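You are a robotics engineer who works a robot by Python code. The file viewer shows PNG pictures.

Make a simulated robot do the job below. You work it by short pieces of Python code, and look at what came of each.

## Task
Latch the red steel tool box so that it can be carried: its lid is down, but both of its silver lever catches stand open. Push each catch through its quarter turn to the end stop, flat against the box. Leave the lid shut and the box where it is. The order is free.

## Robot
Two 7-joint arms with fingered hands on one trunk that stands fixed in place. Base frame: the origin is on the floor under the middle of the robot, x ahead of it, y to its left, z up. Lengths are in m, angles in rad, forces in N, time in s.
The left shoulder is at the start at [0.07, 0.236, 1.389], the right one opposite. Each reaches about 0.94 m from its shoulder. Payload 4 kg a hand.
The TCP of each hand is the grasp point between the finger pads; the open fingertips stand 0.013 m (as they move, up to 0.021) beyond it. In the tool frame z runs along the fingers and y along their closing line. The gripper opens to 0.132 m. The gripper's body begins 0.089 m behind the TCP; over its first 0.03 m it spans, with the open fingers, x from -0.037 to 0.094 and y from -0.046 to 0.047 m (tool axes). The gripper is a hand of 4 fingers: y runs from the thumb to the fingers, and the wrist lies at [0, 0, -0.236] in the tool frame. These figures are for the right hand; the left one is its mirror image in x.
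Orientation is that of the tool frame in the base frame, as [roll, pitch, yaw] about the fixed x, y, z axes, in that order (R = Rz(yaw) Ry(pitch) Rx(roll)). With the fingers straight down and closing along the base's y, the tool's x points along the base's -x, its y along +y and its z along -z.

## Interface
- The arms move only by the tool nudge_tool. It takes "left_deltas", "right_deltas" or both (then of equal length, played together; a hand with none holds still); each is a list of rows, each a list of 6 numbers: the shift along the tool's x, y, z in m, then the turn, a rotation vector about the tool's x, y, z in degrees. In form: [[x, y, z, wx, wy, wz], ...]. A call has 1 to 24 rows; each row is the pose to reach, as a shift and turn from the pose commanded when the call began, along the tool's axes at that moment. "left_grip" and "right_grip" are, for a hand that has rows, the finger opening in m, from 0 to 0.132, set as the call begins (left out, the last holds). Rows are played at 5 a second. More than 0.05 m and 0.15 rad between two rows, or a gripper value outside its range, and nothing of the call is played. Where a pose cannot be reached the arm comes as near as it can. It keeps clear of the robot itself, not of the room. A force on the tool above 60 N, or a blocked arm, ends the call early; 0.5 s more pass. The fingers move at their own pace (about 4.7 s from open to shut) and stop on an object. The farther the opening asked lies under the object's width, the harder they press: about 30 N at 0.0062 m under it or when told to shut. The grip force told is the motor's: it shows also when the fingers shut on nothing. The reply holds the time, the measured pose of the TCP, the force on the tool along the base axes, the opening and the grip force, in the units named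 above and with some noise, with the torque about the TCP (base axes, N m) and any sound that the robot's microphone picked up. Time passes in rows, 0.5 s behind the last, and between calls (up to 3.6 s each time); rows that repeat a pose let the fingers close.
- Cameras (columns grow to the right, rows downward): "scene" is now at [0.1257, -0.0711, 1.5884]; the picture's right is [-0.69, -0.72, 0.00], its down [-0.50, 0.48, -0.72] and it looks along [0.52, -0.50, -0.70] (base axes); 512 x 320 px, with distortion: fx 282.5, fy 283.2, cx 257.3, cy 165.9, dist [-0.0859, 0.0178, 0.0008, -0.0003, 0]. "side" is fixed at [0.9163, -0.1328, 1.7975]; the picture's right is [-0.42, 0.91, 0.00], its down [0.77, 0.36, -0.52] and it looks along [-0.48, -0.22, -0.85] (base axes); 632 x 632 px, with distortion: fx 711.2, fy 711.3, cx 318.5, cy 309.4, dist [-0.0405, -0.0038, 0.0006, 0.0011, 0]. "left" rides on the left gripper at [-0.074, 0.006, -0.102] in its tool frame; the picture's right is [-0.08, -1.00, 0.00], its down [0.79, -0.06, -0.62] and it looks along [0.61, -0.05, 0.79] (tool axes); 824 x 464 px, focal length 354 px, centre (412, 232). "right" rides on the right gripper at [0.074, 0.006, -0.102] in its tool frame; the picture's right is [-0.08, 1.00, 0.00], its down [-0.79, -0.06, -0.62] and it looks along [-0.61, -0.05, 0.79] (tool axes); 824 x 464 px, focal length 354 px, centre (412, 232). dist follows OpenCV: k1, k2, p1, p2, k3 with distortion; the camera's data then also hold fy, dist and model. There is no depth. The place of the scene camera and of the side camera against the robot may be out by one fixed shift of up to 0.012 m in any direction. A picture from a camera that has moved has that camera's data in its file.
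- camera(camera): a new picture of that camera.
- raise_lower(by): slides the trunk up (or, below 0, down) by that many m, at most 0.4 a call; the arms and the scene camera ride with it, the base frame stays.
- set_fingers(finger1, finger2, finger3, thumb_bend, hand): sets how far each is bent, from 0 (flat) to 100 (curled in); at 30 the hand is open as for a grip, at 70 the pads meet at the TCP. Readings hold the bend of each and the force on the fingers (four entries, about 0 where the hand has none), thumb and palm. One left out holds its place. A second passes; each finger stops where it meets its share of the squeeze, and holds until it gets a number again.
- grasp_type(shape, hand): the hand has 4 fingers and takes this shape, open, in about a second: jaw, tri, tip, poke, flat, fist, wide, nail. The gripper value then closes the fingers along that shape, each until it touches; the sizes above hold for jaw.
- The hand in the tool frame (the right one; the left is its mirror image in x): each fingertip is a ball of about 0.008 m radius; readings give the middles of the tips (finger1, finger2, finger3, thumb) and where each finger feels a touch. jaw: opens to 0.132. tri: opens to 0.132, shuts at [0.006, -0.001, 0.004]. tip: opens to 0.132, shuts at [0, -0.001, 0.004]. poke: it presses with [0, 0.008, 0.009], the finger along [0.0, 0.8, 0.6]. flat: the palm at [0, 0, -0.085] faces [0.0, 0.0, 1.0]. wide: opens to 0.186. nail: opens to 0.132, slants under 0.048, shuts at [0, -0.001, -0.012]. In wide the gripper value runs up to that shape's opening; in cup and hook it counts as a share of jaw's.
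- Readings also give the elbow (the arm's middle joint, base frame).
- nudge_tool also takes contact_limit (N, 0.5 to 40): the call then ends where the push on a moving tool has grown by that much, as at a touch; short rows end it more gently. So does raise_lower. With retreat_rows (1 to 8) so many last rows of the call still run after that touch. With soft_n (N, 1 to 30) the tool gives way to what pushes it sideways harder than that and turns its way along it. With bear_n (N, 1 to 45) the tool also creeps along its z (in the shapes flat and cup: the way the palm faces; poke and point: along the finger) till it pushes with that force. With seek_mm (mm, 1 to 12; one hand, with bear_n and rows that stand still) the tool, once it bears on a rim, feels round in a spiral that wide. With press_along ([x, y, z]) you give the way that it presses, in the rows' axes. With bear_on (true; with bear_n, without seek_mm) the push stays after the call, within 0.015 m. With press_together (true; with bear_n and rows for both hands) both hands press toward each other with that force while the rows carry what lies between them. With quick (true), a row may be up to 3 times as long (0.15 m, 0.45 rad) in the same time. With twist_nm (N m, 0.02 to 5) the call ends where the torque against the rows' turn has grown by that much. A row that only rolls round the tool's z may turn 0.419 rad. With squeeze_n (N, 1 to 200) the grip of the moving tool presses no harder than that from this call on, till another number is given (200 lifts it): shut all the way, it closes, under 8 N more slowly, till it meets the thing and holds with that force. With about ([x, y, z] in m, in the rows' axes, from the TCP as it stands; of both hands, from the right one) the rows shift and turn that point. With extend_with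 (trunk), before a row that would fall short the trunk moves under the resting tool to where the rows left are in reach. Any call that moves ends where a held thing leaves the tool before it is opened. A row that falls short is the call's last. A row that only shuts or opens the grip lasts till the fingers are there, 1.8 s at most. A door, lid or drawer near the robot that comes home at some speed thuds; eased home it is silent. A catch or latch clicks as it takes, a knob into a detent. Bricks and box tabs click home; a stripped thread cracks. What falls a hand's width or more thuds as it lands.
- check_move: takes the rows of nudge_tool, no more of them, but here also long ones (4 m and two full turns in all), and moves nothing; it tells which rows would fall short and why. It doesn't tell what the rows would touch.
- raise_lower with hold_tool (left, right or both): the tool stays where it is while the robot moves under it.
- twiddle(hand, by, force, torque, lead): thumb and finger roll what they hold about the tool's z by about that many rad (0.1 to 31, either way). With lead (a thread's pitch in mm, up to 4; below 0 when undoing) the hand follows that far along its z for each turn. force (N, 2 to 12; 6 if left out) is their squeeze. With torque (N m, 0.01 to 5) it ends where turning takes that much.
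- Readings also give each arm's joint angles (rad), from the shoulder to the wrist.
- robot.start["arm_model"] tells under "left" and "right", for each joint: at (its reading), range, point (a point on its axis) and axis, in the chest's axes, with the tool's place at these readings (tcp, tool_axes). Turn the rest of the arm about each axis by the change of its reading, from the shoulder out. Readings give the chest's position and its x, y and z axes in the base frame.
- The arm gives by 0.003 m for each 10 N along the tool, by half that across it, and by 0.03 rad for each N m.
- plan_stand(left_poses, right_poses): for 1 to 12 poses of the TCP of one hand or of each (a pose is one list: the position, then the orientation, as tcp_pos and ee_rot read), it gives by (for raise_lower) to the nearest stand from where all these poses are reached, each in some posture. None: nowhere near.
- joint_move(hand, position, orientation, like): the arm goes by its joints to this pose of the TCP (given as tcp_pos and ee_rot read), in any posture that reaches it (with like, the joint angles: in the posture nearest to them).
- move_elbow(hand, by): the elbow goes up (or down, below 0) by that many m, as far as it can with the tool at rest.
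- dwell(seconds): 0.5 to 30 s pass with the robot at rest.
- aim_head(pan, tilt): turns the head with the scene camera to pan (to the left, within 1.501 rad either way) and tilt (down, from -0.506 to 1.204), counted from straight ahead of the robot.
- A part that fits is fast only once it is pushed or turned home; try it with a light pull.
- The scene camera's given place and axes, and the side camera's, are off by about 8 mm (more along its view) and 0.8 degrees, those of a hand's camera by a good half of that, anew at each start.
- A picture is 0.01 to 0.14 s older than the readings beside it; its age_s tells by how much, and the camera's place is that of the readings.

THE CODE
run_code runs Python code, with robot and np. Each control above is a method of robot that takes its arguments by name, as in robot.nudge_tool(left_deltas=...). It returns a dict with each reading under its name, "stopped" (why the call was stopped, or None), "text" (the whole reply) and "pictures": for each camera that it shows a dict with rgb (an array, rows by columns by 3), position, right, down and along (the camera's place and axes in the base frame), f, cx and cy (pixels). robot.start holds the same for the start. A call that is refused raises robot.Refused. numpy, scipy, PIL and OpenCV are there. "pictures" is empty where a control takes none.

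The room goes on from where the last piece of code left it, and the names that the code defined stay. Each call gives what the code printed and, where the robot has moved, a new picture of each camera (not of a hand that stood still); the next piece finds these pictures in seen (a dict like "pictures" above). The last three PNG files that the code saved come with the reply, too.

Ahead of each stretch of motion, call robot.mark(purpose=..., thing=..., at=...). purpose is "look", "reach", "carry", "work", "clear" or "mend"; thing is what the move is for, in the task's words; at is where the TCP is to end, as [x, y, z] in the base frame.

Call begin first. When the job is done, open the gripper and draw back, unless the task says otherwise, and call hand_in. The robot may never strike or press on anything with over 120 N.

Request:
begin()

```text
The code runs in /workdir/runs/start0.
time_s: 0.0
left_tcp_pos: [0.4775, -0.0839, 1.2438]
left_ee_rot: [3.139, -0.001, -3.141]
left_contact_force: [0.6, -0.2, 0.3]
left_wrist_torque: [0.01, 0.02, -0.01]
left_finger_gap: 0.132
left_grip_force: 0.1
left_shape: jaw
left_bend: [30.0, 30.0, 30.0, 30.0]
left_finger forces: [0.0, 0.0, 0.1, 0.1, 0.0, 0.1]
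left_fingertips: [[-0.0232, 0.0742, 0.0049], [-0.0002, 0.0741, 0.0052], [0.0227, 0.0741, 0.0044], [0.0003, -0.0758, 0.0038]]
left_joint angles: [2.391, -0.101, -2.089, 1.585, -0.932, 0.805, -1.405]
left_elbow: [0.3134, 0.172, 1.6304]
right_tcp_pos: [0.3926, -0.447, 1.2472]
right_ee_rot: [3.14, -0.001, 3.141]
right_contact_force: [0.7, -0.4, 0.0]
right_wrist_torque: [-0.04, -0.01, -0.02]
right_finger_gap: 0.1319
right_grip_force: 0.0
right_shape: jaw
right_bend: [30.0, 30.0, 30.0, 30.0]
right_finger forces: [0.0, 0.0, 0.1, 0.0, 0.0, 0.0]
right_fingertips: [[0.0225, 0.0733, 0.0049], [0.001, 0.0739, 0.0049], [-0.0228, 0.0737, 0.0051], [0.0004, -0.075, 0.0041]]
right_joint angles: [-0.014, 2.215, 0.101, 2.077, -1.285, 0.588, 0.632]
right_elbow: [0.1034, -0.5103, 1.6017]
trunk travel left (down, up): [-0.868, 0.072]
chest position: [0.0038, -0.002, 1.3894]
chest axes: [[1.0, 0.0, -0.0028], [0.0, 1.0, 0.002], [0.0028, -0.002, 1.0]]
head pan, tilt: [-0.761, 0.766]
at 0 s; pictures: scene, right, left, side
```

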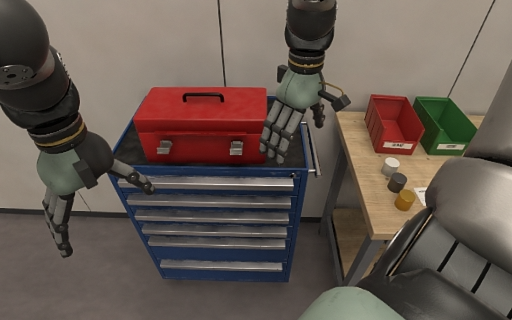

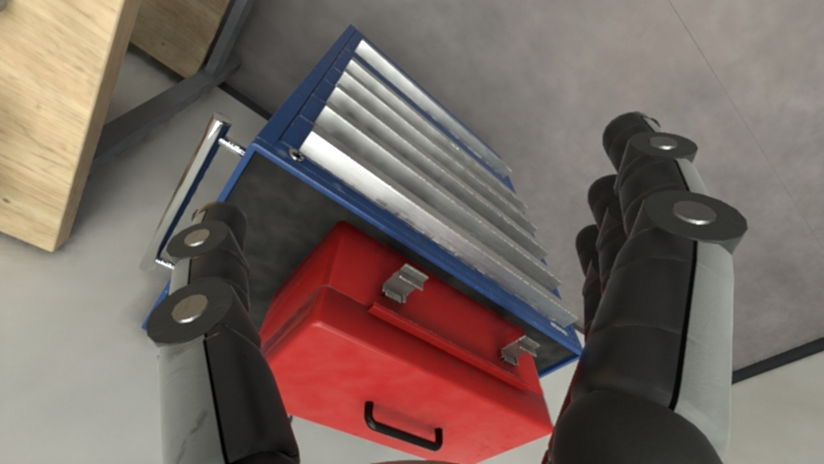

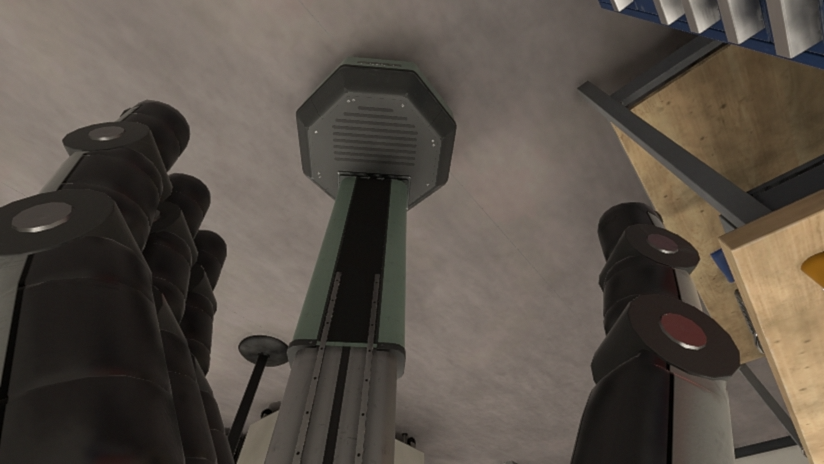

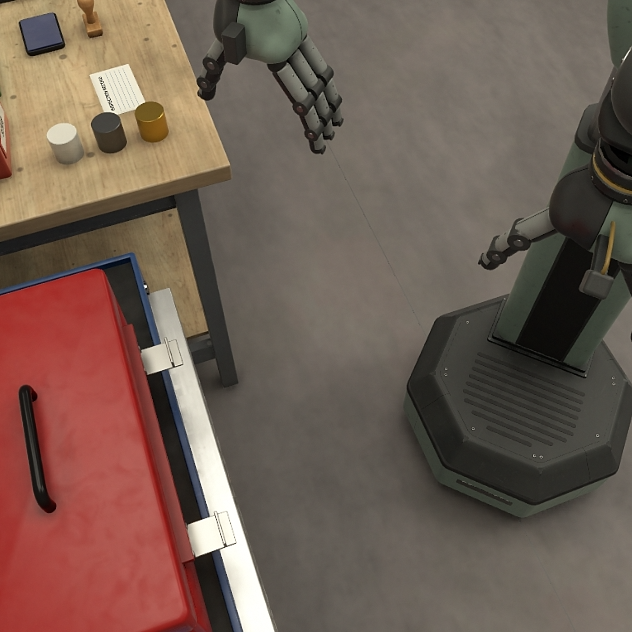

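```python
from PIL import Image
import cv2
P=robot.start['pictures']
for k,v in P.items():
    print(k,{a:(b if a!='rgb' else b.shape) for a,b in v.items()})
def crop(p,box,s,name):
    im=Image.fromarray(p['rgb']).crop(box)
    im=im.resize((im.width*s,im.height*s),Image.BICUBIC); im.save(name)
crop(P['side'],(110,300,270,580),5,'a.png')
crop(P['right'],(350,230,570,400),6,'b.png')
crop(P['scene'],(125,75,285,185),8,'c.png')
print(robot.start.keys())
print(robot.start['arm_model'])
```

```text
scene {'position': array([ 0.1257, -0.0711,  1.5884]), 'right': array([-6.898e-01, -7.240e-01,  5.000e-04]), 'down': array([-0.5036,  0.4793, -0.7188]), 'along': array([ 0.5202, -0.496 , -0.6952]), 'f': 282.5, 'cx': 257.3, 'cy': 165.9, 'fy': 283.2, 'dist': array([-0.0859,  0.0178,  0.0008, -0.0003,  0.    ]), 'model': 'radial', 'age_s': 0.038, 'rgb': (320, 512, 3)}
right {'position': array([ 0.3179, -0.4415,  1.3487]), 'right': array([0.0766, 0.997 , 0.0019]), 'down': array([ 0.7852, -0.0616,  0.6162]), 'along': array([ 0.6145, -0.0457, -0.7876]), 'f': 354.2, 'cx': 412.0, 'cy': 232.0, 'age_s': 0.032, 'rgb': (464, 824, 3)}
left {'position': array([ 0.5537, -0.078 ,  1.3451]), 'right': array([ 7.81e-02, -9.97e-01, -9.00e-04]), 'down': array([-0.7836, -0.0619,  0.6182]), 'along': array([-0.6164, -0.0476, -0.786 ]), 'f': 354.2, 'cx': 412.0, 'cy': 232.0, 'age_s': 0.032, 'rgb': (464, 824, 3)}
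side {'position': array([ 0.9163, -0.1328,  1.7975]), 'right': array([-0.4214,  0.9069,  0.    ]), 'down': array([ 0.7723,  0.3588, -0.5242]), 'along': array([-0.4754, -0.2209, -0.8516]), 'f': 711.2, 'cx': 318.5, 'cy': 309.4, 'fy': 711.3, 'dist': array([-0.0405, -0.0038,  0.0006,  0.0011,  0.    ]), 'model': 'radial', 'age_s': 0.023, 'rgb': (632, 632, 3)}
dict_keys(['stopped', 'text', 'time_s', 'left_tcp_pos', 'left_ee_rot', 'left_contact_force', 'left_wrist_torque', 'left_finger_gap', 'left_grip_force', 'left_shape', 'left_bend', 'left_finger forces', 'left_fingertips', 'left_joint angles', 'left_elbow', 'right_tcp_pos', 'right_ee_rot', 'right_contact_force', 'right_wrist_torque', 'right_finger_gap', 'right_grip_force', 'right_shape', 'right_bend', 'right_finger forces', 'right_fingertips', 'right_joint angles', 'right_elbow', 'trunk travel left (down, up)', 'chest position', 'chest axes', 'head pan, tilt', 'pictures', 'arm_model'])
{'left': {'at': [2.3904, -0.10123, -2.08881, 1.58511, -0.93201, 0.8039, -1.40569], 'range': [[-1.15192, 2.96706], [-0.40143, 2.56563], [-2.56563, 2.56563], [0.03491, 2.51327], [-1.46608, 1.46608], [-2.00713, 2.00713], [-3.00197, 3.00197]], 'point': [[0.0662, 0.165, 0.0001], [0.0662, 0.2383, 0.0], [0.1367, 0.2279, 0.076], [0.3108, 0.1765, 0.2407], [0.4144, -0.0689, 0.1486], [0.4704, -0.0784, 0.0944], [0.4706, -0.0785, 0.0394]], 'axis': [[0.0, -1.0, 0.002], [-0.7327, 0.0014, 0.6805], [-0.677, 0.0996, -0.7292], [0.6706, 0.4915, -0.5556], [-0.6813, 0.1119, -0.7234], [0.1643, 0.9864, -0.0021], [-0.0044, 0.0029, 1.0]], 'slides': [False, False, False, False, False, False, False], 'tcp': [0.4715, -0.0791, -0.1419], 'tool_axes': [[-1.0, -0.0001, -0.0044], [-0.0001, 1.0, -0.0029], [0.0044, -0.0029, -1.0]]}, 'right': {'at': [-0.01396, 2.21447, 0.10071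, 2.07729, -1.28491, 0.5887, 0.63251], 'range': [[-1.15192, 2.96706], [-0.40143, 2.56563], [-2.56563, 2.56563], [0.03491, 2.51327], [-1.46608, 1.46608], [-2.00713, 2.00713], [-3.00197, 3.00197]], 'point': [[0.0662, -0.1595, 0.0008], [0.0662, -0.2327, 0.0009], [0.0668, -0.316, 0.0636], [0.0997, -0.5082, 0.2121], [0.3581, -0.4059, 0.1649], [0.3842, -0.4412, 0.0998], [0.3845, -0.4414, 0.0448]], 'axis': [[0.0, -1.0, 0.002], [-0.9999, 0.0, 0.0111], [0.0067, -0.7986, 0.6018], [-0.0916, 0.5988, 0.7957], [0.4889, -0.669, 0.5598], [0.8064, 0.5913, 0.0023], [0.0051, -0.003, -1.0]], 'slides': [False, False, False, False, False, False, False], 'tcp': [0.3854, -0.4419, -0.1365], 'tool_axes': [[-1.0, -0.0001, -0.0051], [-0.0001, 1.0, -0.003], [0.0051, -0.003, -1.0]]}}
at 0 s; pictures: a.png, b.png, c.png
```

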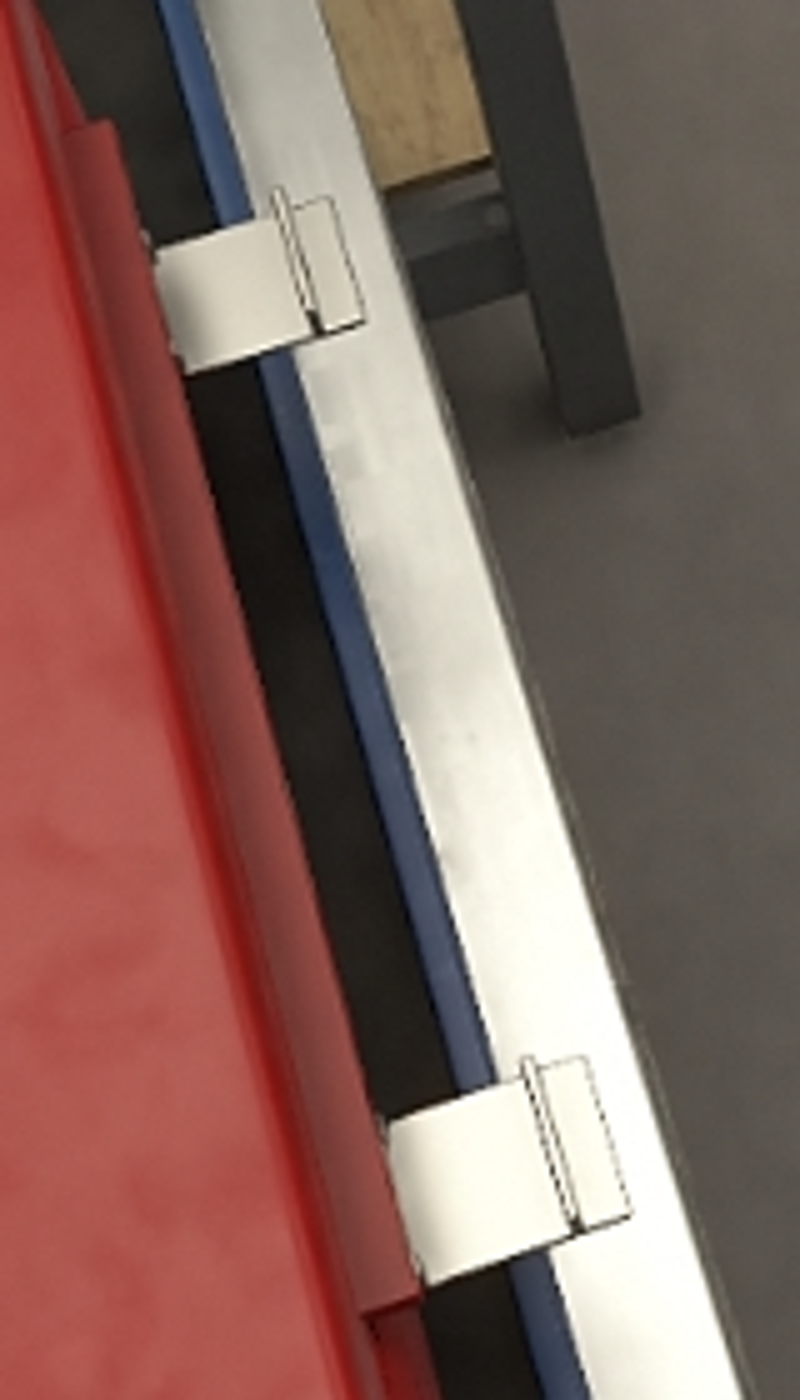

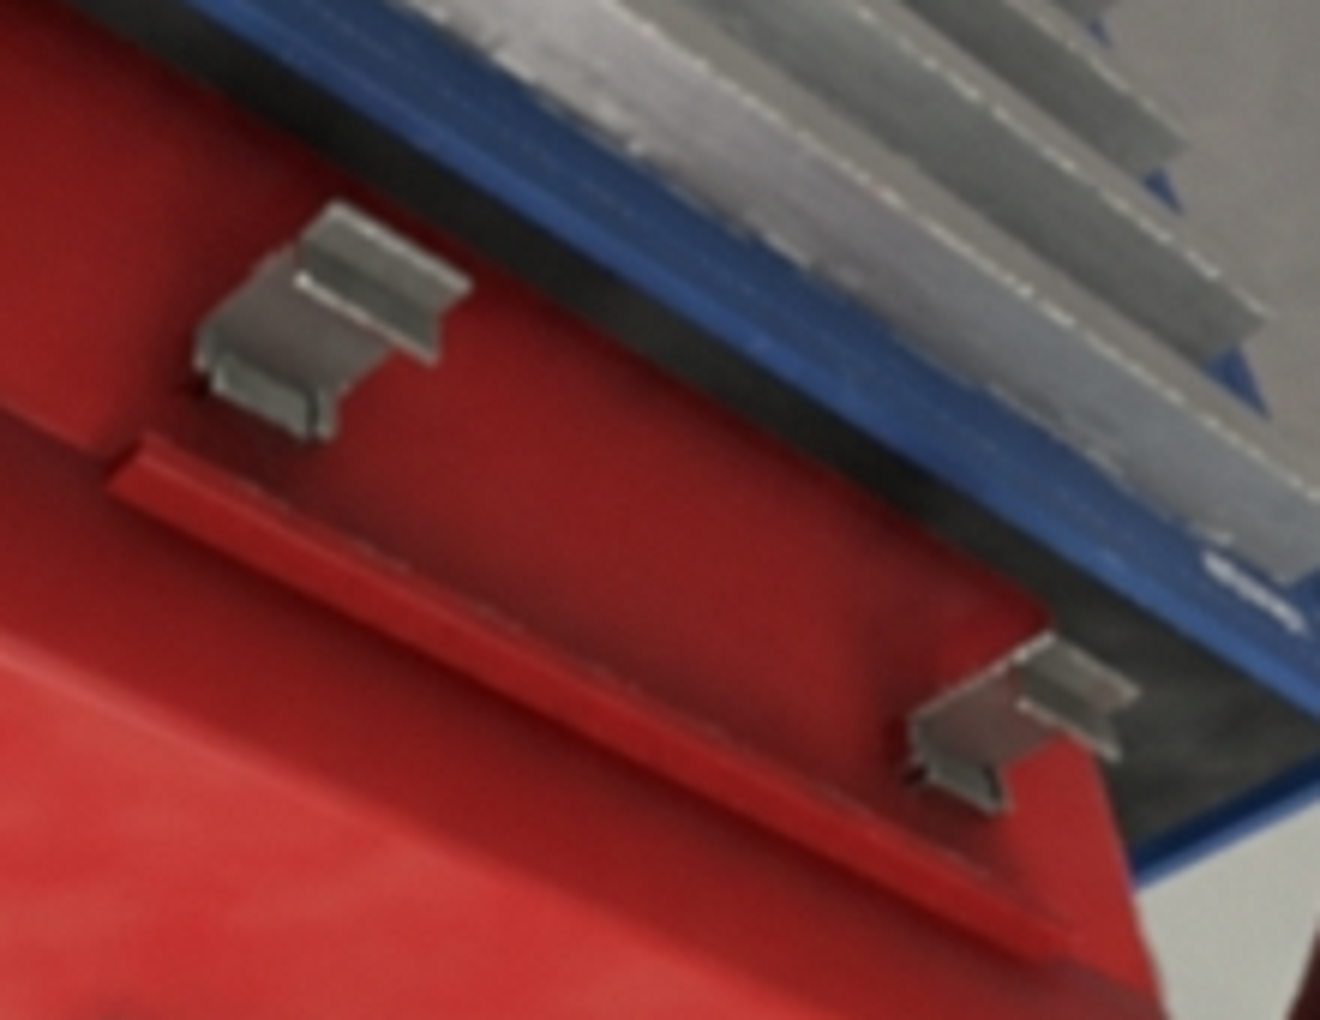

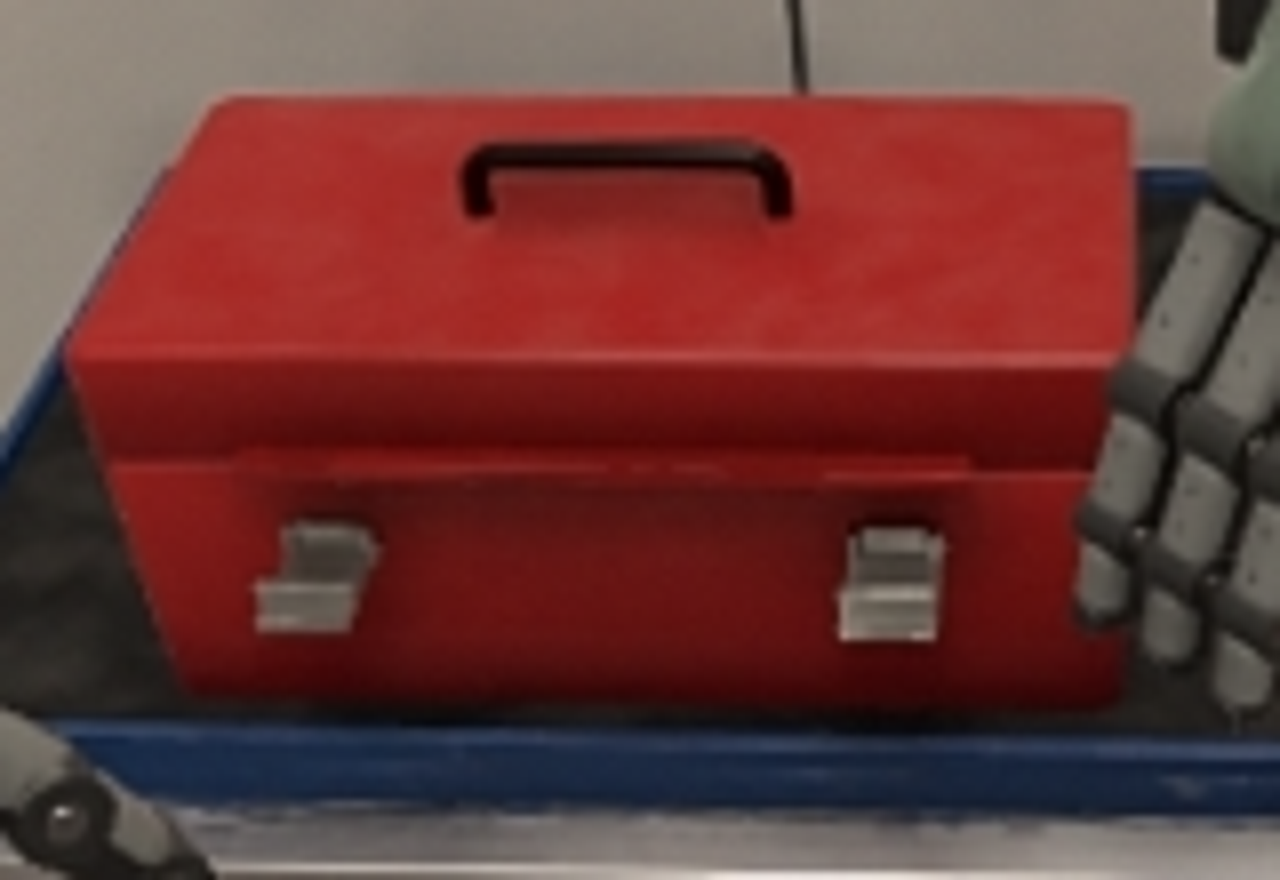

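```python
from scipy.spatial.transform import Rotation as Rot
from scipy.optimize import least_squares
np.set_printoptions(precision=4,suppress=True,linewidth=150)
def Kd(p):
    K=np.array([[p['f'],0,p['cx']],[0,p.get('fy',p['f']),p['cy']],[0,0,1.]])
    return K,np.array(p.get('dist',np.zeros(5)),float)
def Rc(p): return np.array([p['right'],p['down'],p['along']]).T
def ray(p,uv):
    K,d=Kd(p)
    x=cv2.undistortPoints(np.array([[uv]],float),K,d)[0,0]
    v=Rc(p)@np.array([x[0],x[1],1]); return np.array(p['position']),v/np.linalg.norm(v)
def proj(p,X):
    K,d=Kd(p); X=np.atleast_2d(X)
    c=(X-p['position'])@Rc(p)
    return cv2.projectPoints(c,np.zeros(3),np.zeros(3),K,d)[0][:,0]
def tri(obs):
    A=np.zeros((3,3));b=np.zeros(3)
    for p,uv in obs:
        o,v=ray(p,uv);M=np.eye(3)-np.outer(v,v);A+=M;b+=M@o
    X=np.linalg.solve(A,b)
    return X,[proj(p,X)[0]-uv for p,uv in obs]
def u(o,s): return lambda x,y:(o[0]+(x+.5)/s-.5,o[1]+(y+.5)/s-.5)
sd=u((110,300),5);rt=u((350,230),6);sc=u((125,75),8)
O={'At1':dict(side=sd(331,196),right=rt(338,203),scene=sc(935,638)),
'At2':dict(side=sd(366,321),right=rt(471,285),scene=sc(841,637)),
'Ah1':dict(side=sd(279,187),right=rt(298,281),scene=sc(935,595)),
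'Ah2':dict(side=sd(313,312),right=rt(434,360),scene=sc(840,594)),
'Bt1':dict(side=sd(586,1055),right=rt(1048,635),scene=sc(350,630)),
'Bt2':dict(side=sd(633,1215),right=rt(1139,692),scene=sc(258,630)),
'Bh1':dict(side=sd(528,1056),right=rt(1021,703),scene=sc(354,585)),
'Bh2':dict(side=sd(574,1215),right=rt(1117,758),scene=sc(257,584)),
'lip1':dict(side=sd(111,120),right=rt(146,436),scene=sc(970,474)),
'lip2':dict(side=sd(420,1295),right=rt(1075,930),scene=sc(236,467)),
'lip1in':dict(side=sd(66,132),right=rt(108,486),scene=sc(968,457)),
'lip2in':dict(side=sd(361,1312),right=rt(1050,960),scene=sc(243,450)),
}
for k,o in O.items():
    X,r=tri([(P[c],uv) for c,uv in o.items()]); print(k,X,np.array(r).ravel().round(1))
crop(P['right'],(370,250,440,320),14,'a.png')
crop(P['right'],(485,320,555,390),14,'b.png')
crop(P['side'],(0,230,300,632),3,'c.png')
```

```text
At1 [ 0.606  -0.4685  1.038 ] [ 0.8  1.7  1.5 -0.9  0.9 -0.9]
At2 [ 0.6314 -0.4437  1.0372] [ 0.8  1.4  1.  -1.1  0.7 -0.9]
Ah1 [ 0.6142 -0.4764  1.0498] [ 0.4  1.7  2.1 -1.6  1.  -1.2]
Ah2 [ 0.6395 -0.4515  1.0493] [ 0.6  1.6  1.6 -1.6  0.8 -1.1]
Bt1 [ 0.7629 -0.312   1.0359] [ 0.7  0.3 -0.2 -1.  -0.  -0.6]
Bt2 [ 0.7882 -0.2869  1.0355] [ 0.8  0.2 -0.4 -1.2 -0.1 -0.7]
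Bh1 [ 0.7706 -0.3206  1.0484] [ 0.3 -0.  -0.2 -1.4 -0.3 -0.7]
Bh2 [ 0.7957 -0.2948  1.0489] [ 1.1  0.4 -0.3 -1.1  0.  -0.7]
lip1 [ 0.6273 -0.5072  1.0794] [ 1.2  1.9  1.1  0.6  1.1 -0.5]
lip2 [ 0.8263 -0.3093  1.0771] [ 0.9 -0.3 -0.9 -0.3 -0.3 -0.2]
lip1in [ 0.6357 -0.5142  1.0815] [ 0.8  2.1  2.3 -1.2  1.2 -1.2]
lip2in [ 0.8338 -0.3163  1.0792] [ 2.3 -0.2 -1.7 -1.1 -0.5 -0.7]
at 0 s; pictures: a.png, b.png, c.png
```

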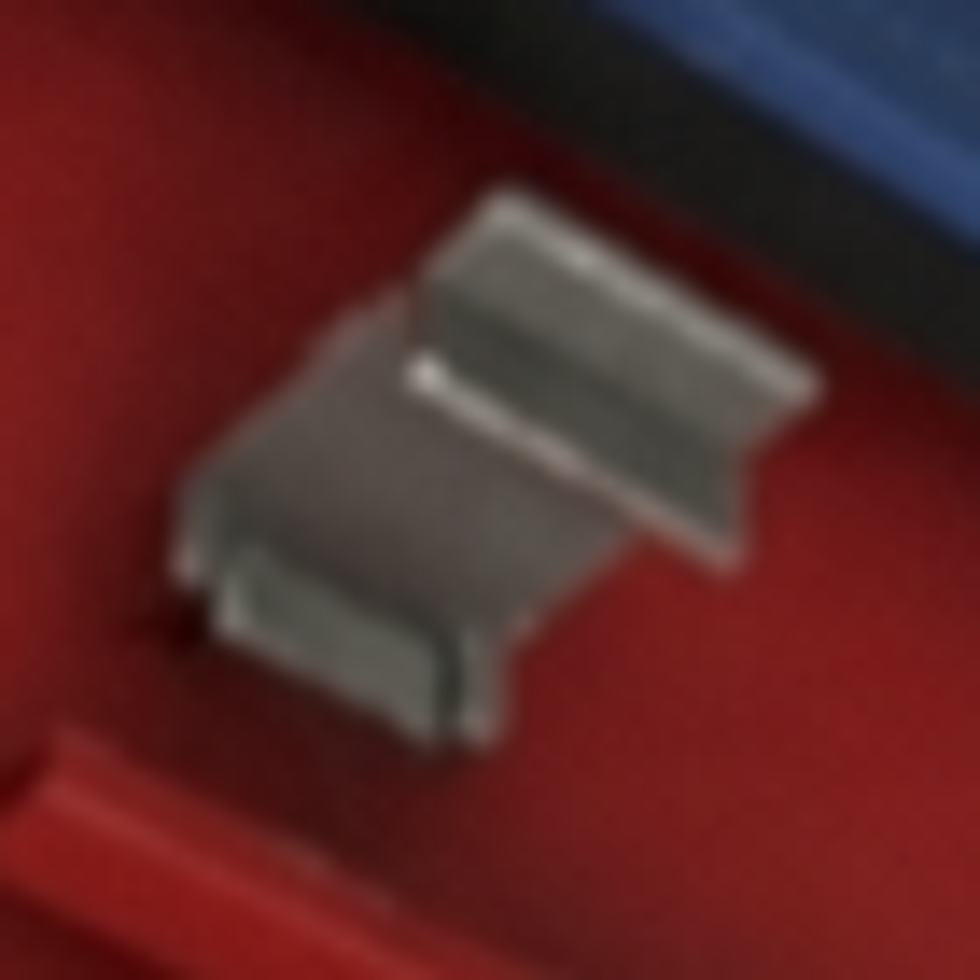

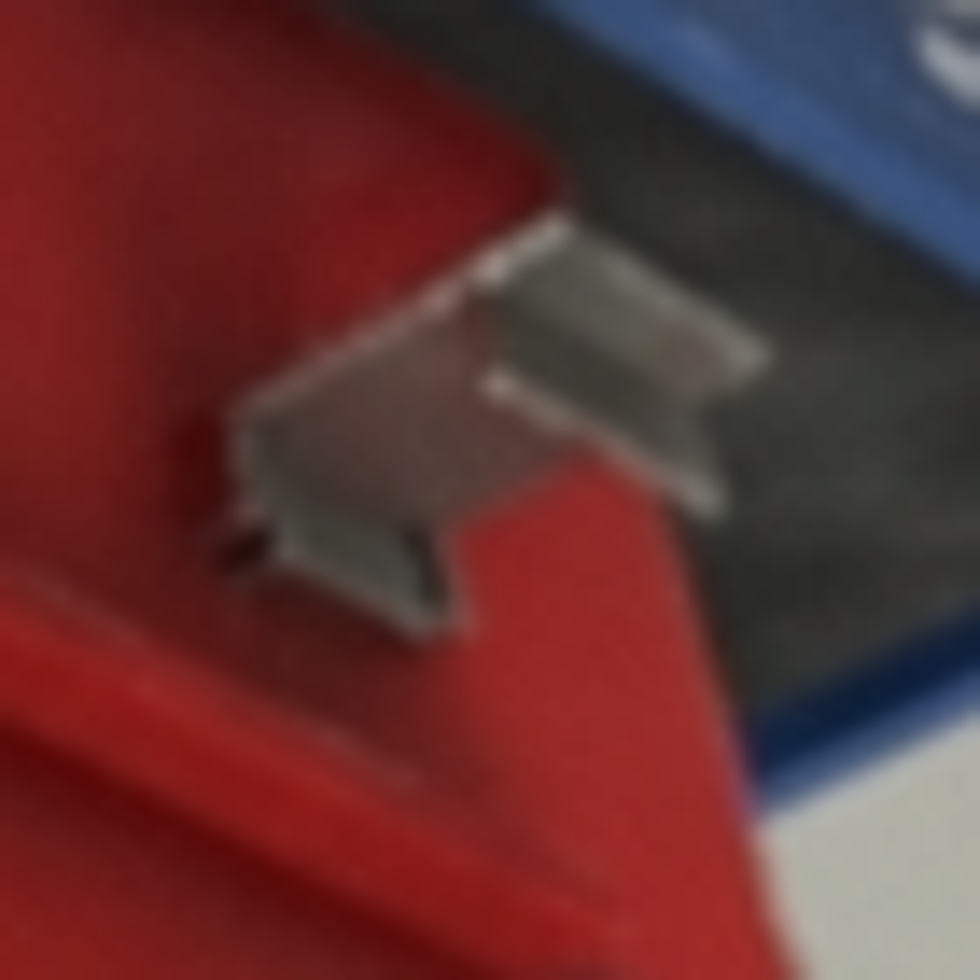

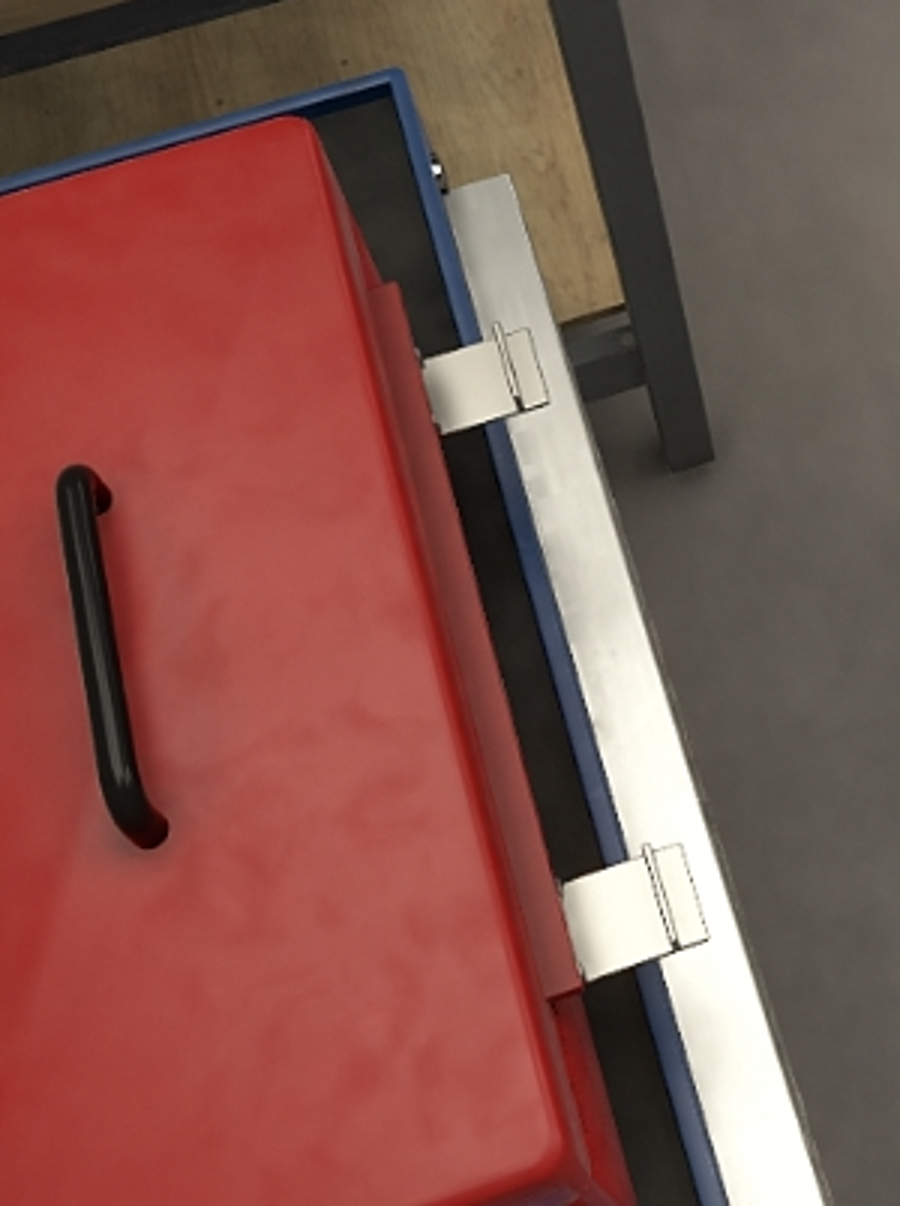

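```python
ra=u((370,250),14);rb=u((485,320),14);s3=u((0,230),3)
tv=np.array([0.1568,0.1566,0]);tv/=np.linalg.norm(tv); nv=np.array([-tv[1],tv[0],0]); zv=np.array([0,0,1.])
B=np.array([tv,nv,zv])
O2={
'Aroot1':dict(right=ra(183,487),side=sd(153,254)),
'Aroot2':dict(right=ra(508,652),side=sd(186,377),scene=sc(849,562)),
'Aear1':dict(right=ra(183,570),scene=sc(942,540)),
'Aear2':dict(right=ra(485,738),scene=sc(852,538)),
'Ablock1':dict(right=ra(222,630),scene=sc(930,530)),
'Ablock2':dict(right=ra(430,745),scene=sc(862,530)),
'Broot1':dict(right=rb(232,412),side=sd(387,1124),scene=sc(374,555)),
'Broot2':dict(right=rb(455,528),side=sd(427,1287),scene=sc(285,555)),
'lidFR':dict(right=(313,322),side=s3(312,120),scene=sc(1135,358)),
'lidFL':dict(right=(552,429),side=s3(562,1165),scene=sc(72,352)),
'cartFR':dict(right=(254,143),side=s3(400,70),scene=(305,167)),
'cartFL':dict(right=(583,353),scene=(106,164)),
'botR':dict(right=(340,221),scene=sc(1125,705)),
'botL':dict(right=rt(1048,603),scene=sc(185,692)),
'lidBL':dict(scene=sc(222,98)),
}
XX={}
for k,o in {**O,**O2}.items():
    if len(o)<2: continue
    X,r=tri([(P[c],uv) for c,uv in o.items()]); XX[k]=X; print(k,X,B@X,np.array(r).ravel().round(1))
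def onz(p,uv,z):
    o,v=ray(p,uv); return o+v*(z-o[2])/v[2]
print(B@onz(P['scene'],sc(222,98),XX['lidFL'][2]),B@onz(P['scene'],sc(1130,102),XX['lidFL'][2]))
```

```text
At1 [ 0.606  -0.4685  1.038 ] [ 0.0977 -0.7598  1.038 ] [ 0.8  1.7  1.5 -0.9  0.9 -0.9]
At2 [ 0.6314 -0.4437  1.0372] [ 0.1332 -0.7602  1.0372] [ 0.8  1.4  1.  -1.1  0.7 -0.9]
Ah1 [ 0.6142 -0.4764  1.0498] [ 0.0979 -0.7711  1.0498] [ 0.4  1.7  2.1 -1.6  1.  -1.2]
Ah2 [ 0.6395 -0.4515  1.0493] [ 0.1334 -0.7714  1.0493] [ 0.6  1.6  1.6 -1.6  0.8 -1.1]
Bt1 [ 0.7629 -0.312   1.0359] [ 0.3193 -0.7598  1.0359] [ 0.7  0.3 -0.2 -1.  -0.  -0.6]
Bt2 [ 0.7882 -0.2869  1.0355] [ 0.355  -0.7599  1.0355] [ 0.8  0.2 -0.4 -1.2 -0.1 -0.7]
Bh1 [ 0.7706 -0.3206  1.0484] [ 0.3187 -0.7714  1.0484] [ 0.3 -0.  -0.2 -1.4 -0.3 -0.7]
Bh2 [ 0.7957 -0.2948  1.0489] [ 0.3547 -0.7709  1.0489] [ 1.1  0.4 -0.3 -1.1  0.  -0.7]
lip1 [ 0.6273 -0.5072  1.0794] [ 0.0854 -0.8021  1.0794] [ 1.2  1.9  1.1  0.6  1.1 -0.5]
lip2 [ 0.8263 -0.3093  1.0771] [ 0.3661 -0.8028  1.0771] [ 0.9 -0.3 -0.9 -0.3 -0.3 -0.2]
lip1in [ 0.6357 -0.5142  1.0815] [ 0.0864 -0.813   1.0815] [ 0.8  2.1  2.3 -1.2  1.2 -1.2]
lip2in [ 0.8338 -0.3163  1.0792] [ 0.3664 -0.813   1.0792] [ 2.3 -0.2 -1.7 -1.1 -0.5 -0.7]
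Aroot1 [ 0.6376 -0.5014  1.0406] [ 0.0968 -0.8054  1.0406] [ 0.7 -0.3 -0.7 -0.3]
Aroot2 [ 0.6628 -0.4741  1.0377] [ 0.1339 -0.8039  1.0377] [ 1.  -1.4  1.2  1.8  0.8 -1.2]
Aear1 [ 0.6468 -0.5033  1.0395] [ 0.102  -0.8132  1.0395] [ 0.2 -1.7 -0.3 -0.7]
Aear2 [ 0.6701 -0.4779  1.0411] [ 0.1364 -0.8117  1.0411] [ 0.2 -1.6 -0.2 -0.6]
Ablock1 [ 0.6494 -0.4997  1.0449] [ 0.1063 -0.8125  1.0449] [ 0.2 -1.6 -0.2 -0.6]
Ablock2 [ 0.67   -0.483   1.0419] [ 0.1327 -0.8152  1.0419] [ 0.2 -1.4 -0.2 -0.6]
Broot1 [ 0.7943 -0.3425  1.0361] [ 0.3199 -0.8037  1.0361] [ 0.1 -0.8  1.2  0.9  0.3 -0.6]
Broot2 [ 0.8195 -0.3172  1.0356] [ 0.3557 -0.8035  1.0356] [-0.7 -0.6  2.1  0.8  0.2 -0.6]
lidFR [ 0.5963 -0.5578  1.1236] [ 0.0277 -0.8161  1.1236] [ 3.8 -2.9 -1.4 -0.3  0.5 -0.9]
lidFL [ 0.8787 -0.2796  1.1176] [ 0.4242 -0.8188  1.1176] [-0.9 -0.6  0.3 -0.8 -0.5 -0.2]
cartFR [ 0.4795 -0.6309  0.964 ] [-0.1066 -0.7852  0.964 ] [ 5.3  4.1  1.   1.8  2.9 -0.3]
cartFL [ 0.9388 -0.1629  0.9629] [ 0.5491 -0.7786  0.9629] [-0.1  1.5  0.2  0.8]
botR [ 0.6093 -0.5673  0.9359] [ 0.0303 -0.832   0.9359] [-0.2 -1.4 -0.4 -0.5]
botL [ 0.8748 -0.277   0.9484] [ 0.4233 -0.8142  0.9484] [-0.   0.3  0.   0.1]
[ 0.4235 -1.0094  1.1176] [ 0.0312 -1.0094  1.1176]
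at 0 s; pictures: none, as the robot has not moved
```

```python
def Rtool(p,yaw=0):
    p=np.radians(p)
    x=-tv; z=-nv*np.cos(p)-zv*np.sin(p); y=np.cross(z,x)
    return Rot.from_rotvec(zv*np.radians(yaw)).as_matrix()@np.array([x,y,z]).T
def W(t,n,z): return B.T@np.array([t,n,z])
def rows_from(p0,R0,poses):
    return [list(map(float,np.r_[R0.T@(p-p0),np.degrees(Rot.from_matrix(R0.T@R).as_rotvec())])) for p,R in poses]
s=robot.start
p0=np.array(s['right_tcp_pos']);R0=Rot.from_euler('xyz',s['right_ee_rot']).as_matrix()
tA,tB=0.1155,0.337
for pit in (15,30,45):
  for yaw in (0,20):
    R=Rtool(pit,yaw)
    poses=[(W(tA,-0.72,1.02),R),(W(tA,-0.77,1.015),R),(W(tA,-0.79,1.09),R),(W(tA,-0.73,1.09),R),(W(tB,-0.72,1.02),R),(W(tB,-0.77,1.015),R),(W(tB,-0.79,1.09),R)]
    r=robot.check_move(right_deltas=rows_from(p0,R0,poses))
    print(pit,yaw,r['text'])
print(r.keys())
```

```text
15 0 right hand would fall short: row 1, 2, 3, 4, 5, 6, 7 (row 1: joint 1, 2, 5 at its end (1 is at the shoulder); short by 0.088 m and 0.436 rad; another posture of the arm reaches the last pose; with extend_with the robot looks for a place from which the rows are in reach)
right fingertips at the last pose, as now bent (base frame): [[0.769, -0.326, 1.02], [0.785, -0.309, 1.02], [0.801, -0.293, 1.02], [0.812, -0.336, 1.164]]
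15 20 right hand would fall short: row 1, 2, 3, 5, 6, 7 (row 1: joint 1, 2 at its end (1 is at the shoulder); short by 0.051 m and 0.279 rad; another posture of the arm reaches the last pose; with extend_with the robot looks for a place from which the rows are in reach)
right fingertips at the last pose, as now bent (base frame): [[0.773, -0.334, 1.02], [0.782, -0.314, 1.02], [0.792, -0.293, 1.02], [0.816, -0.329, 1.164]]
30 0 right hand would fall short: row 1, 2, 3, 5, 6, 7 (row 1: joint 1, 2 at its end (1 is at the shoulder); short by 0.046 m and 0.192 rad; another posture of the arm reaches the last pose; with extend_with the robot looks for a place from which the rows are in reach)
right fingertips at the last pose, as now bent (base frame): [[0.756, -0.313, 1.026], [0.772, -0.296, 1.026], [0.788, -0.28, 1.026], [0.824, -0.348, 1.155]]
30 20 right hand would fall short: row 5, 6, 7 (row 5: joint 1, 2 at its end (1 is at the shoulder); short by 0.141 m and 0.0 rad; another posture of the arm reaches the last pose; with extend_with the robot looks for a place from which the rows are in reach)
right fingertips at the last pose, as now bent (base frame): [[0.756, -0.327, 1.026], [0.766, -0.306, 1.026], [0.775, -0.285, 1.026], [0.832, -0.337, 1.155]]
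45 0 right hand would fall short: row 5, 6, 7 (row 5: joint 1, 2 at its end (1 is at the shoulder); short by 0.172 m and 0.0 rad; another posture of the arm reaches the last pose; with extend_with the robot looks for a place from which the rows are in reach)
right fingertips at the last pose, as now bent (base frame): [[0.745, -0.301, 1.036], [0.761, -0.285, 1.036], [0.777, -0.269, 1.036], [0.835, -0.359, 1.143]]
45 20 right hand would fall short: row 5, 6, 7 (row 5: joint 1, 2 at its end (1 is at the shoulder); short by 0.104 m and 0.0 rad; another posture of the arm reaches the last pose; with extend_with the robot looks for a place from which the rows are in reach)
right fingertips at the last pose, as now bent (base frame): [[0.741, -0.32, 1.036], [0.751, -0.299, 1.036], [0.761, -0.278, 1.036], [0.846, -0.343, 1.143]]
dict_keys(['stopped', 'text', 'right hand would fall short', 'right fingertips at the last pose, as now bent (base frame)', 'pictures'])
at 0 s; pictures: scene, side
```

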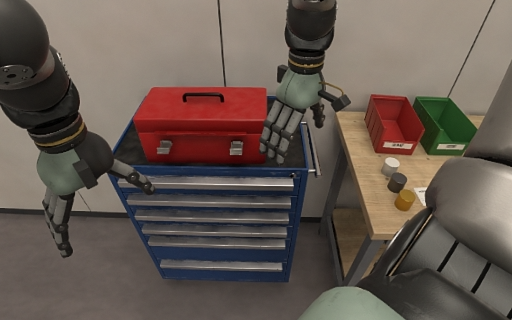

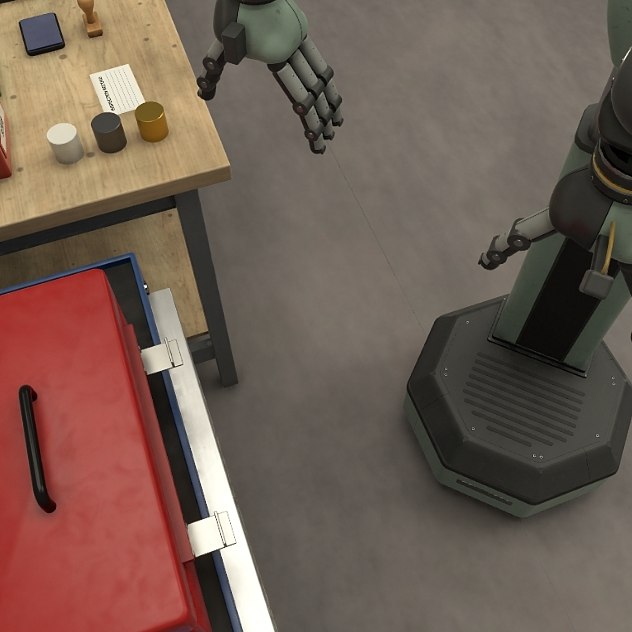

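```python
AM=s['arm_model']
def fk(hand,q,chest=None):
    m=AM[hand]; chest=np.array(s['chest position']) if chest is None else np.array(chest)
    Rch=np.array(s['chest axes']).T
    R=np.eye(3);t=np.zeros(3);pts=[]
    for i in range(7):
        a=np.array(m['axis'][i]);a=a/np.linalg.norm(a);p=np.array(m['point'][i])
        pts.append(R@p+t)
        Ri=Rot.from_rotvec(a*(q[i]-m['at'][i])).as_matrix()
        t=R@(p-Ri@p)+t;R=R@Ri
    tcp=R@np.array(m['tcp'])+t; Rt=R@np.array(m['tool_axes']).T
    return Rch@tcp+chest,Rch@Rt,np.array([Rch@p+chest for p in pts])
print(fk('right',s['right_joint angles'])); print(fk('left',s['left_joint angles']))
def ik(hand,p,R,q0,chest=None,w=0.003):
    rg=np.array(AM[hand]['range'])
    def f(q):
        a,b,_=fk(hand,q,chest)
        return np.r_[a-p,0.3*Rot.from_matrix(b@R.T).as_rotvec(),w*(q-q0)]
    r=least_squares(f,np.clip(q0,rg[:,0]+1e-3,rg[:,1]-1e-3),bounds=(rg[:,0],rg[:,1]),max_nfev=60)
    return r.x,np.linalg.norm(r.fun[:6])
rng=np.random.default_rng(0)
for hand in ('right','left'):
  rg=np.array(AM[hand]['range'])
  for pit,yaw in ((30,0),(30,25)):
    for t in (tA,tB):
        print(hand,pit,yaw,t)
        for k in range(5):
            q0=np.array(s[hand+'_joint angles']) if k==0 else rng.uniform(rg[:,0],rg[:,1])*0.6
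            q,e=ik(hand,W(t,-0.77,1.015),Rtool(pit,yaw),q0)
            print('  ',q.round(2),round(e,4),fk(hand,q)[2][3])
```

```text
(array([ 0.389 , -0.4438,  1.2512]), array([[-1.    , -0.0005,  0.003 ],
       [-0.0005,  1.    , -0.0021],
       [-0.003 , -0.0021, -1.    ]]), array([[ 0.07  , -0.1615,  1.3897],
       [ 0.07  , -0.2347,  1.3896],
       [ 0.0708, -0.3181,  1.4522],
       [ 0.1041, -0.5105,  1.6004],
       [ 0.3624, -0.4081,  1.5527],
       [ 0.3883, -0.4434,  1.4875],
       [ 0.3885, -0.4435,  1.4325]]))
(array([ 0.4749, -0.0807,  1.2463]), array([[-1.    , -0.0011,  0.0012],
       [-0.0011,  1.    , -0.0008],
       [-0.0012, -0.0008, -1.    ]]), array([[ 0.07  ,  0.163 ,  1.3896],
       [ 0.07  ,  0.2363,  1.3897],
       [ 0.1407,  0.2258,  1.4655],
       [ 0.3151,  0.1741,  1.6297],
       [ 0.4186, -0.0711,  1.537 ],
       [ 0.4745, -0.0805,  1.4826],
       [ 0.4745, -0.0805,  1.4276]]))
right 30 0 0.1155
   [-1.15  2.57  0.31  1.83 -0.8  -0.83  0.38] 0.0386 [ 0.3529 -0.4159  1.483 ]
   [ 1.13 -0.05 -2.57  0.03 -1.1  -0.28 -0.  ] 0.1617 [ 0.3721 -0.2014  1.2186]
   [ 0.21  0.47 -0.41  1.7   1.08 -1.04 -3.  ] 0.0004 [ 0.1639 -0.3795  1.0866]
   [ 0.21  0.47 -0.41  1.7   1.08 -1.04 -3.  ] 0.0003 [ 0.1641 -0.3796  1.0867]
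   [ 0.34 -0.4   0.51  1.75  0.65 -0.54  2.46] 0.0001 [ 0.2042 -0.1132  1.0916]
right 30 0 0.337
   [-1.15  2.57  0.59  1.68 -0.71 -0.64  0.08] 0.1467 [ 0.3553 -0.4093  1.4882]
   [ 1.11 -0.23  2.57  0.03 -0.84  0.62  0.71] 0.0492 [ 0.3651 -0.1723  1.2145]
   [ 1.03  0.45 -1.29  1.14 -0.24 -1.37 -1.22] 0.0002 [ 0.3535 -0.3578  1.2281]
   [ 1.01  0.45 -1.28  1.14 -0.15 -1.37 -1.31] 0.0001 [ 0.3505 -0.3578  1.2228]
   [ 1.09  0.44 -1.35  1.11 -0.47 -1.34 -0.99] 0.0001 [ 0.3629 -0.3545  1.2429]
right 30 25 0.1155
   [-1.15  2.57 -0.05  1.86  0.15 -0.94 -0.37] 0.0003 [ 0.3475 -0.4253  1.4807]
   [ 0.38  1.23 -0.91  1.86  0.1  -0.86 -1.67] 0.0001 [ 0.1403 -0.5532  1.2662]
   [ 0.66  0.5  -1.99  0.03  0.83 -0.02 -0.85] 0.2182 [ 0.2564 -0.3752  1.1305]
   [ 0.54  1.26 -1.11  1.86  0.11 -0.86 -1.59] 0.0002 [ 0.1507 -0.5569  1.2832]
   [ 0.36 -0.4   0.89  1.86 -0.16 -0.9   2.57] 0.0002 [ 0.2031 -0.1214  1.0879]
right 30 25 0.337
   [-1.15  2.57  0.44  1.69 -0.3  -0.66 -0.34] 0.091 [ 0.3542 -0.4127  1.4853]
   [ 0.53 -0.4   0.45  1.38  0.42 -0.55  2.47] 0.0001 [ 0.2584 -0.1117  1.1232]
   [ 0.53 -0.4   0.45  1.38  0.42 -0.55  2.47] 0.0001 [ 0.2585 -0.1117  1.1233]
   [ 0.91  0.69 -1.25  1.4  -0.04 -1.   -1.62] 0.0001 [ 0.3022 -0.4333  1.2214]
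   [ 1.1  -0.15 -0.02  0.03  0.64 -0.15 -3.  ] 0.1103 [ 0.391  -0.1836  1.2631]
left 30 0 0.1155
   [ 1.   -0.4  -1.54  0.8  -0.09 -0.48 -1.95] 0.0652 [0.3293 0.0717 1.2245]
   [ 0.37 -0.4  -0.84  1.13  0.09 -0.52  3.  ] 0.1314 [0.2028 0.079  1.1082]
   [ 1.   -0.4  -1.53  0.8  -0.09 -0.48 -1.95] 0.0652 [0.3289 0.0717 1.2239]
   [ 1.   -0.4  -1.54  0.8  -0.09 -0.48 -1.94] 0.0652 [0.3295 0.0717 1.2248]
   [ 1.   -0.4  -1.54  0.8  -0.09 -0.48 -1.95] 0.0652 [0.3291 0.0717 1.2242]
left 30 0 0.337
   [ 1.19 -0.4  -1.7   0.33 -0.18 -0.03 -1.72] 0.0337 [0.3535 0.0719 1.2705]
   [ 1.16 -0.4  -1.56  0.32 -0.2  -0.05 -1.86] 0.0338 [0.3521 0.0717 1.2676]
   [ 0.82 -0.4  -0.3   0.56 -0.3  -0.36  3.  ] 0.0673 [0.3219 0.0921 1.1963]
   [ 1.19 -0.4   2.57  0.03  0.48 -0.06  0.26] 0.0904 [0.3636 0.1163 1.2447]
   [ 0.82 -0.4  -0.3   0.56 -0.3  -0.36  3.  ] 0.0673 [0.3218 0.0921 1.1962]
left 30 25 0.1155
   [ 0.98 -0.4  -1.6   0.91  0.04 -0.84 -1.77] 0.1071 [0.3244 0.0717 1.2171]
   [ 0.32 -0.4  -1.01  1.23  0.52 -0.59  3.  ] 0.176 [0.182  0.0761 1.1009]
   [ 1.07 -0.4   2.57  0.03  0.54 -0.23  0.36] 0.3045 [0.3433 0.1163 1.2094]
   [ 0.98 -0.4  -1.6   0.91  0.05 -0.84 -1.78] 0.1071 [0.3243 0.0717 1.2169]
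   [ 0.32 -0.4  -1.01  1.23  0.52 -0.59  3.  ] 0.176 [0.182  0.0761 1.1008]
left 30 25 0.337
   [ 1.09 -0.4  -1.5   0.51 -0.07 -0.55 -1.76] 0.0483 [0.3442 0.0717 1.2506]
   [ 0.55 -0.4  -0.57  0.98  0.24 -0.52  3.  ] 0.117 [0.2555 0.0849 1.1361]
   [ 0.55 -0.4  -0.57  0.98  0.24 -0.52  3.  ] 0.117 [0.2555 0.0849 1.1361]
   [ 0.55 -0.4  -0.57  0.98  0.24 -0.52  3.  ] 0.117 [0.2555 0.0849 1.1361]
   [ 1.09 -0.4  -1.49  0.51 -0.06 -0.56 -1.78] 0.0483 [0.3437 0.0718 1.2496]
at 0 s; pictures: none, as the robot has not moved
```

```python
robot.mark(purpose="reach",thing="right silver lever catch",at=list(map(float,W(tA,-0.72,1.02))))
r=robot.grasp_type(shape='poke',hand='right');print(r['text'])
pc={c:robot.camera(camera=c)['pictures'][c] for c in ('scene','side','right')}
crop(pc['side'],(170,0,370,180),5,'a.png');crop(pc['scene'],(250,40,370,170),7,'b.png')
```

```text
time_s: 1.6
left_tcp_pos: [0.4774, -0.0839, 1.244]
left_ee_rot: [3.139, -0.001, -3.141]
left_contact_force: [-0.2, 0.6, -0.6]
left_wrist_torque: [0.02, 0.02, -0.01]
left_finger_gap: 0.132
left_grip_force: 0.0
left_shape: jaw
left_bend: [30.0, 30.0, 30.0, 30.0]
left_finger forces: [0.0, 0.0, 0.0, 0.0, 0.0, 0.0]
left_fingertips: [[-0.0232, 0.0742, 0.0049], [-0.0002, 0.0741, 0.0052], [0.0227, 0.0741, 0.0044], [0.0003, -0.0758, 0.0038]]
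left_joint angles: [2.391, -0.103, -2.089, 1.583, -0.932, 0.806, -1.407]
left_elbow: [0.3134, 0.172, 1.6304]
right_tcp_pos: [0.3925, -0.447, 1.2471]
right_ee_rot: [3.14, -0.003, 3.141]
right_contact_force: [0.2, 0.3, 0.2]
right_wrist_torque: [-0.01, -0.03, 0.02]
right_finger_gap: 0.0
right_grip_force: 0.2
right_shape: poke
right_bend: [81.0, 79.0, 81.0, 87.0]
right_finger forces: [0.0, 0.0, 0.0, 0.0, 0.0, 0.0]
right_fingertips: [[0.0231, 0.0092, -0.0318], [0.0002, 0.0119, -0.0296], [-0.0225, 0.0089, -0.0322], [-0.0005, 0.0004, 0.0042]]
right_joint angles: [-0.016, 2.215, 0.101, 2.077, -1.285, 0.59, 0.632]
right_elbow: [0.1034, -0.5103, 1.6017]
trunk travel left (down, up): [-0.868, 0.072]
chest position: [0.0038, -0.002, 1.3894]
chest axes: [[1.0, 0.0, -0.0028], [0.0, 1.0, 0.002], [0.0028, -0.002, 1.0]]
head pan, tilt: [-0.761, 0.766]
at 2 s; pictures: scene, right, side, a.png, b.png
```

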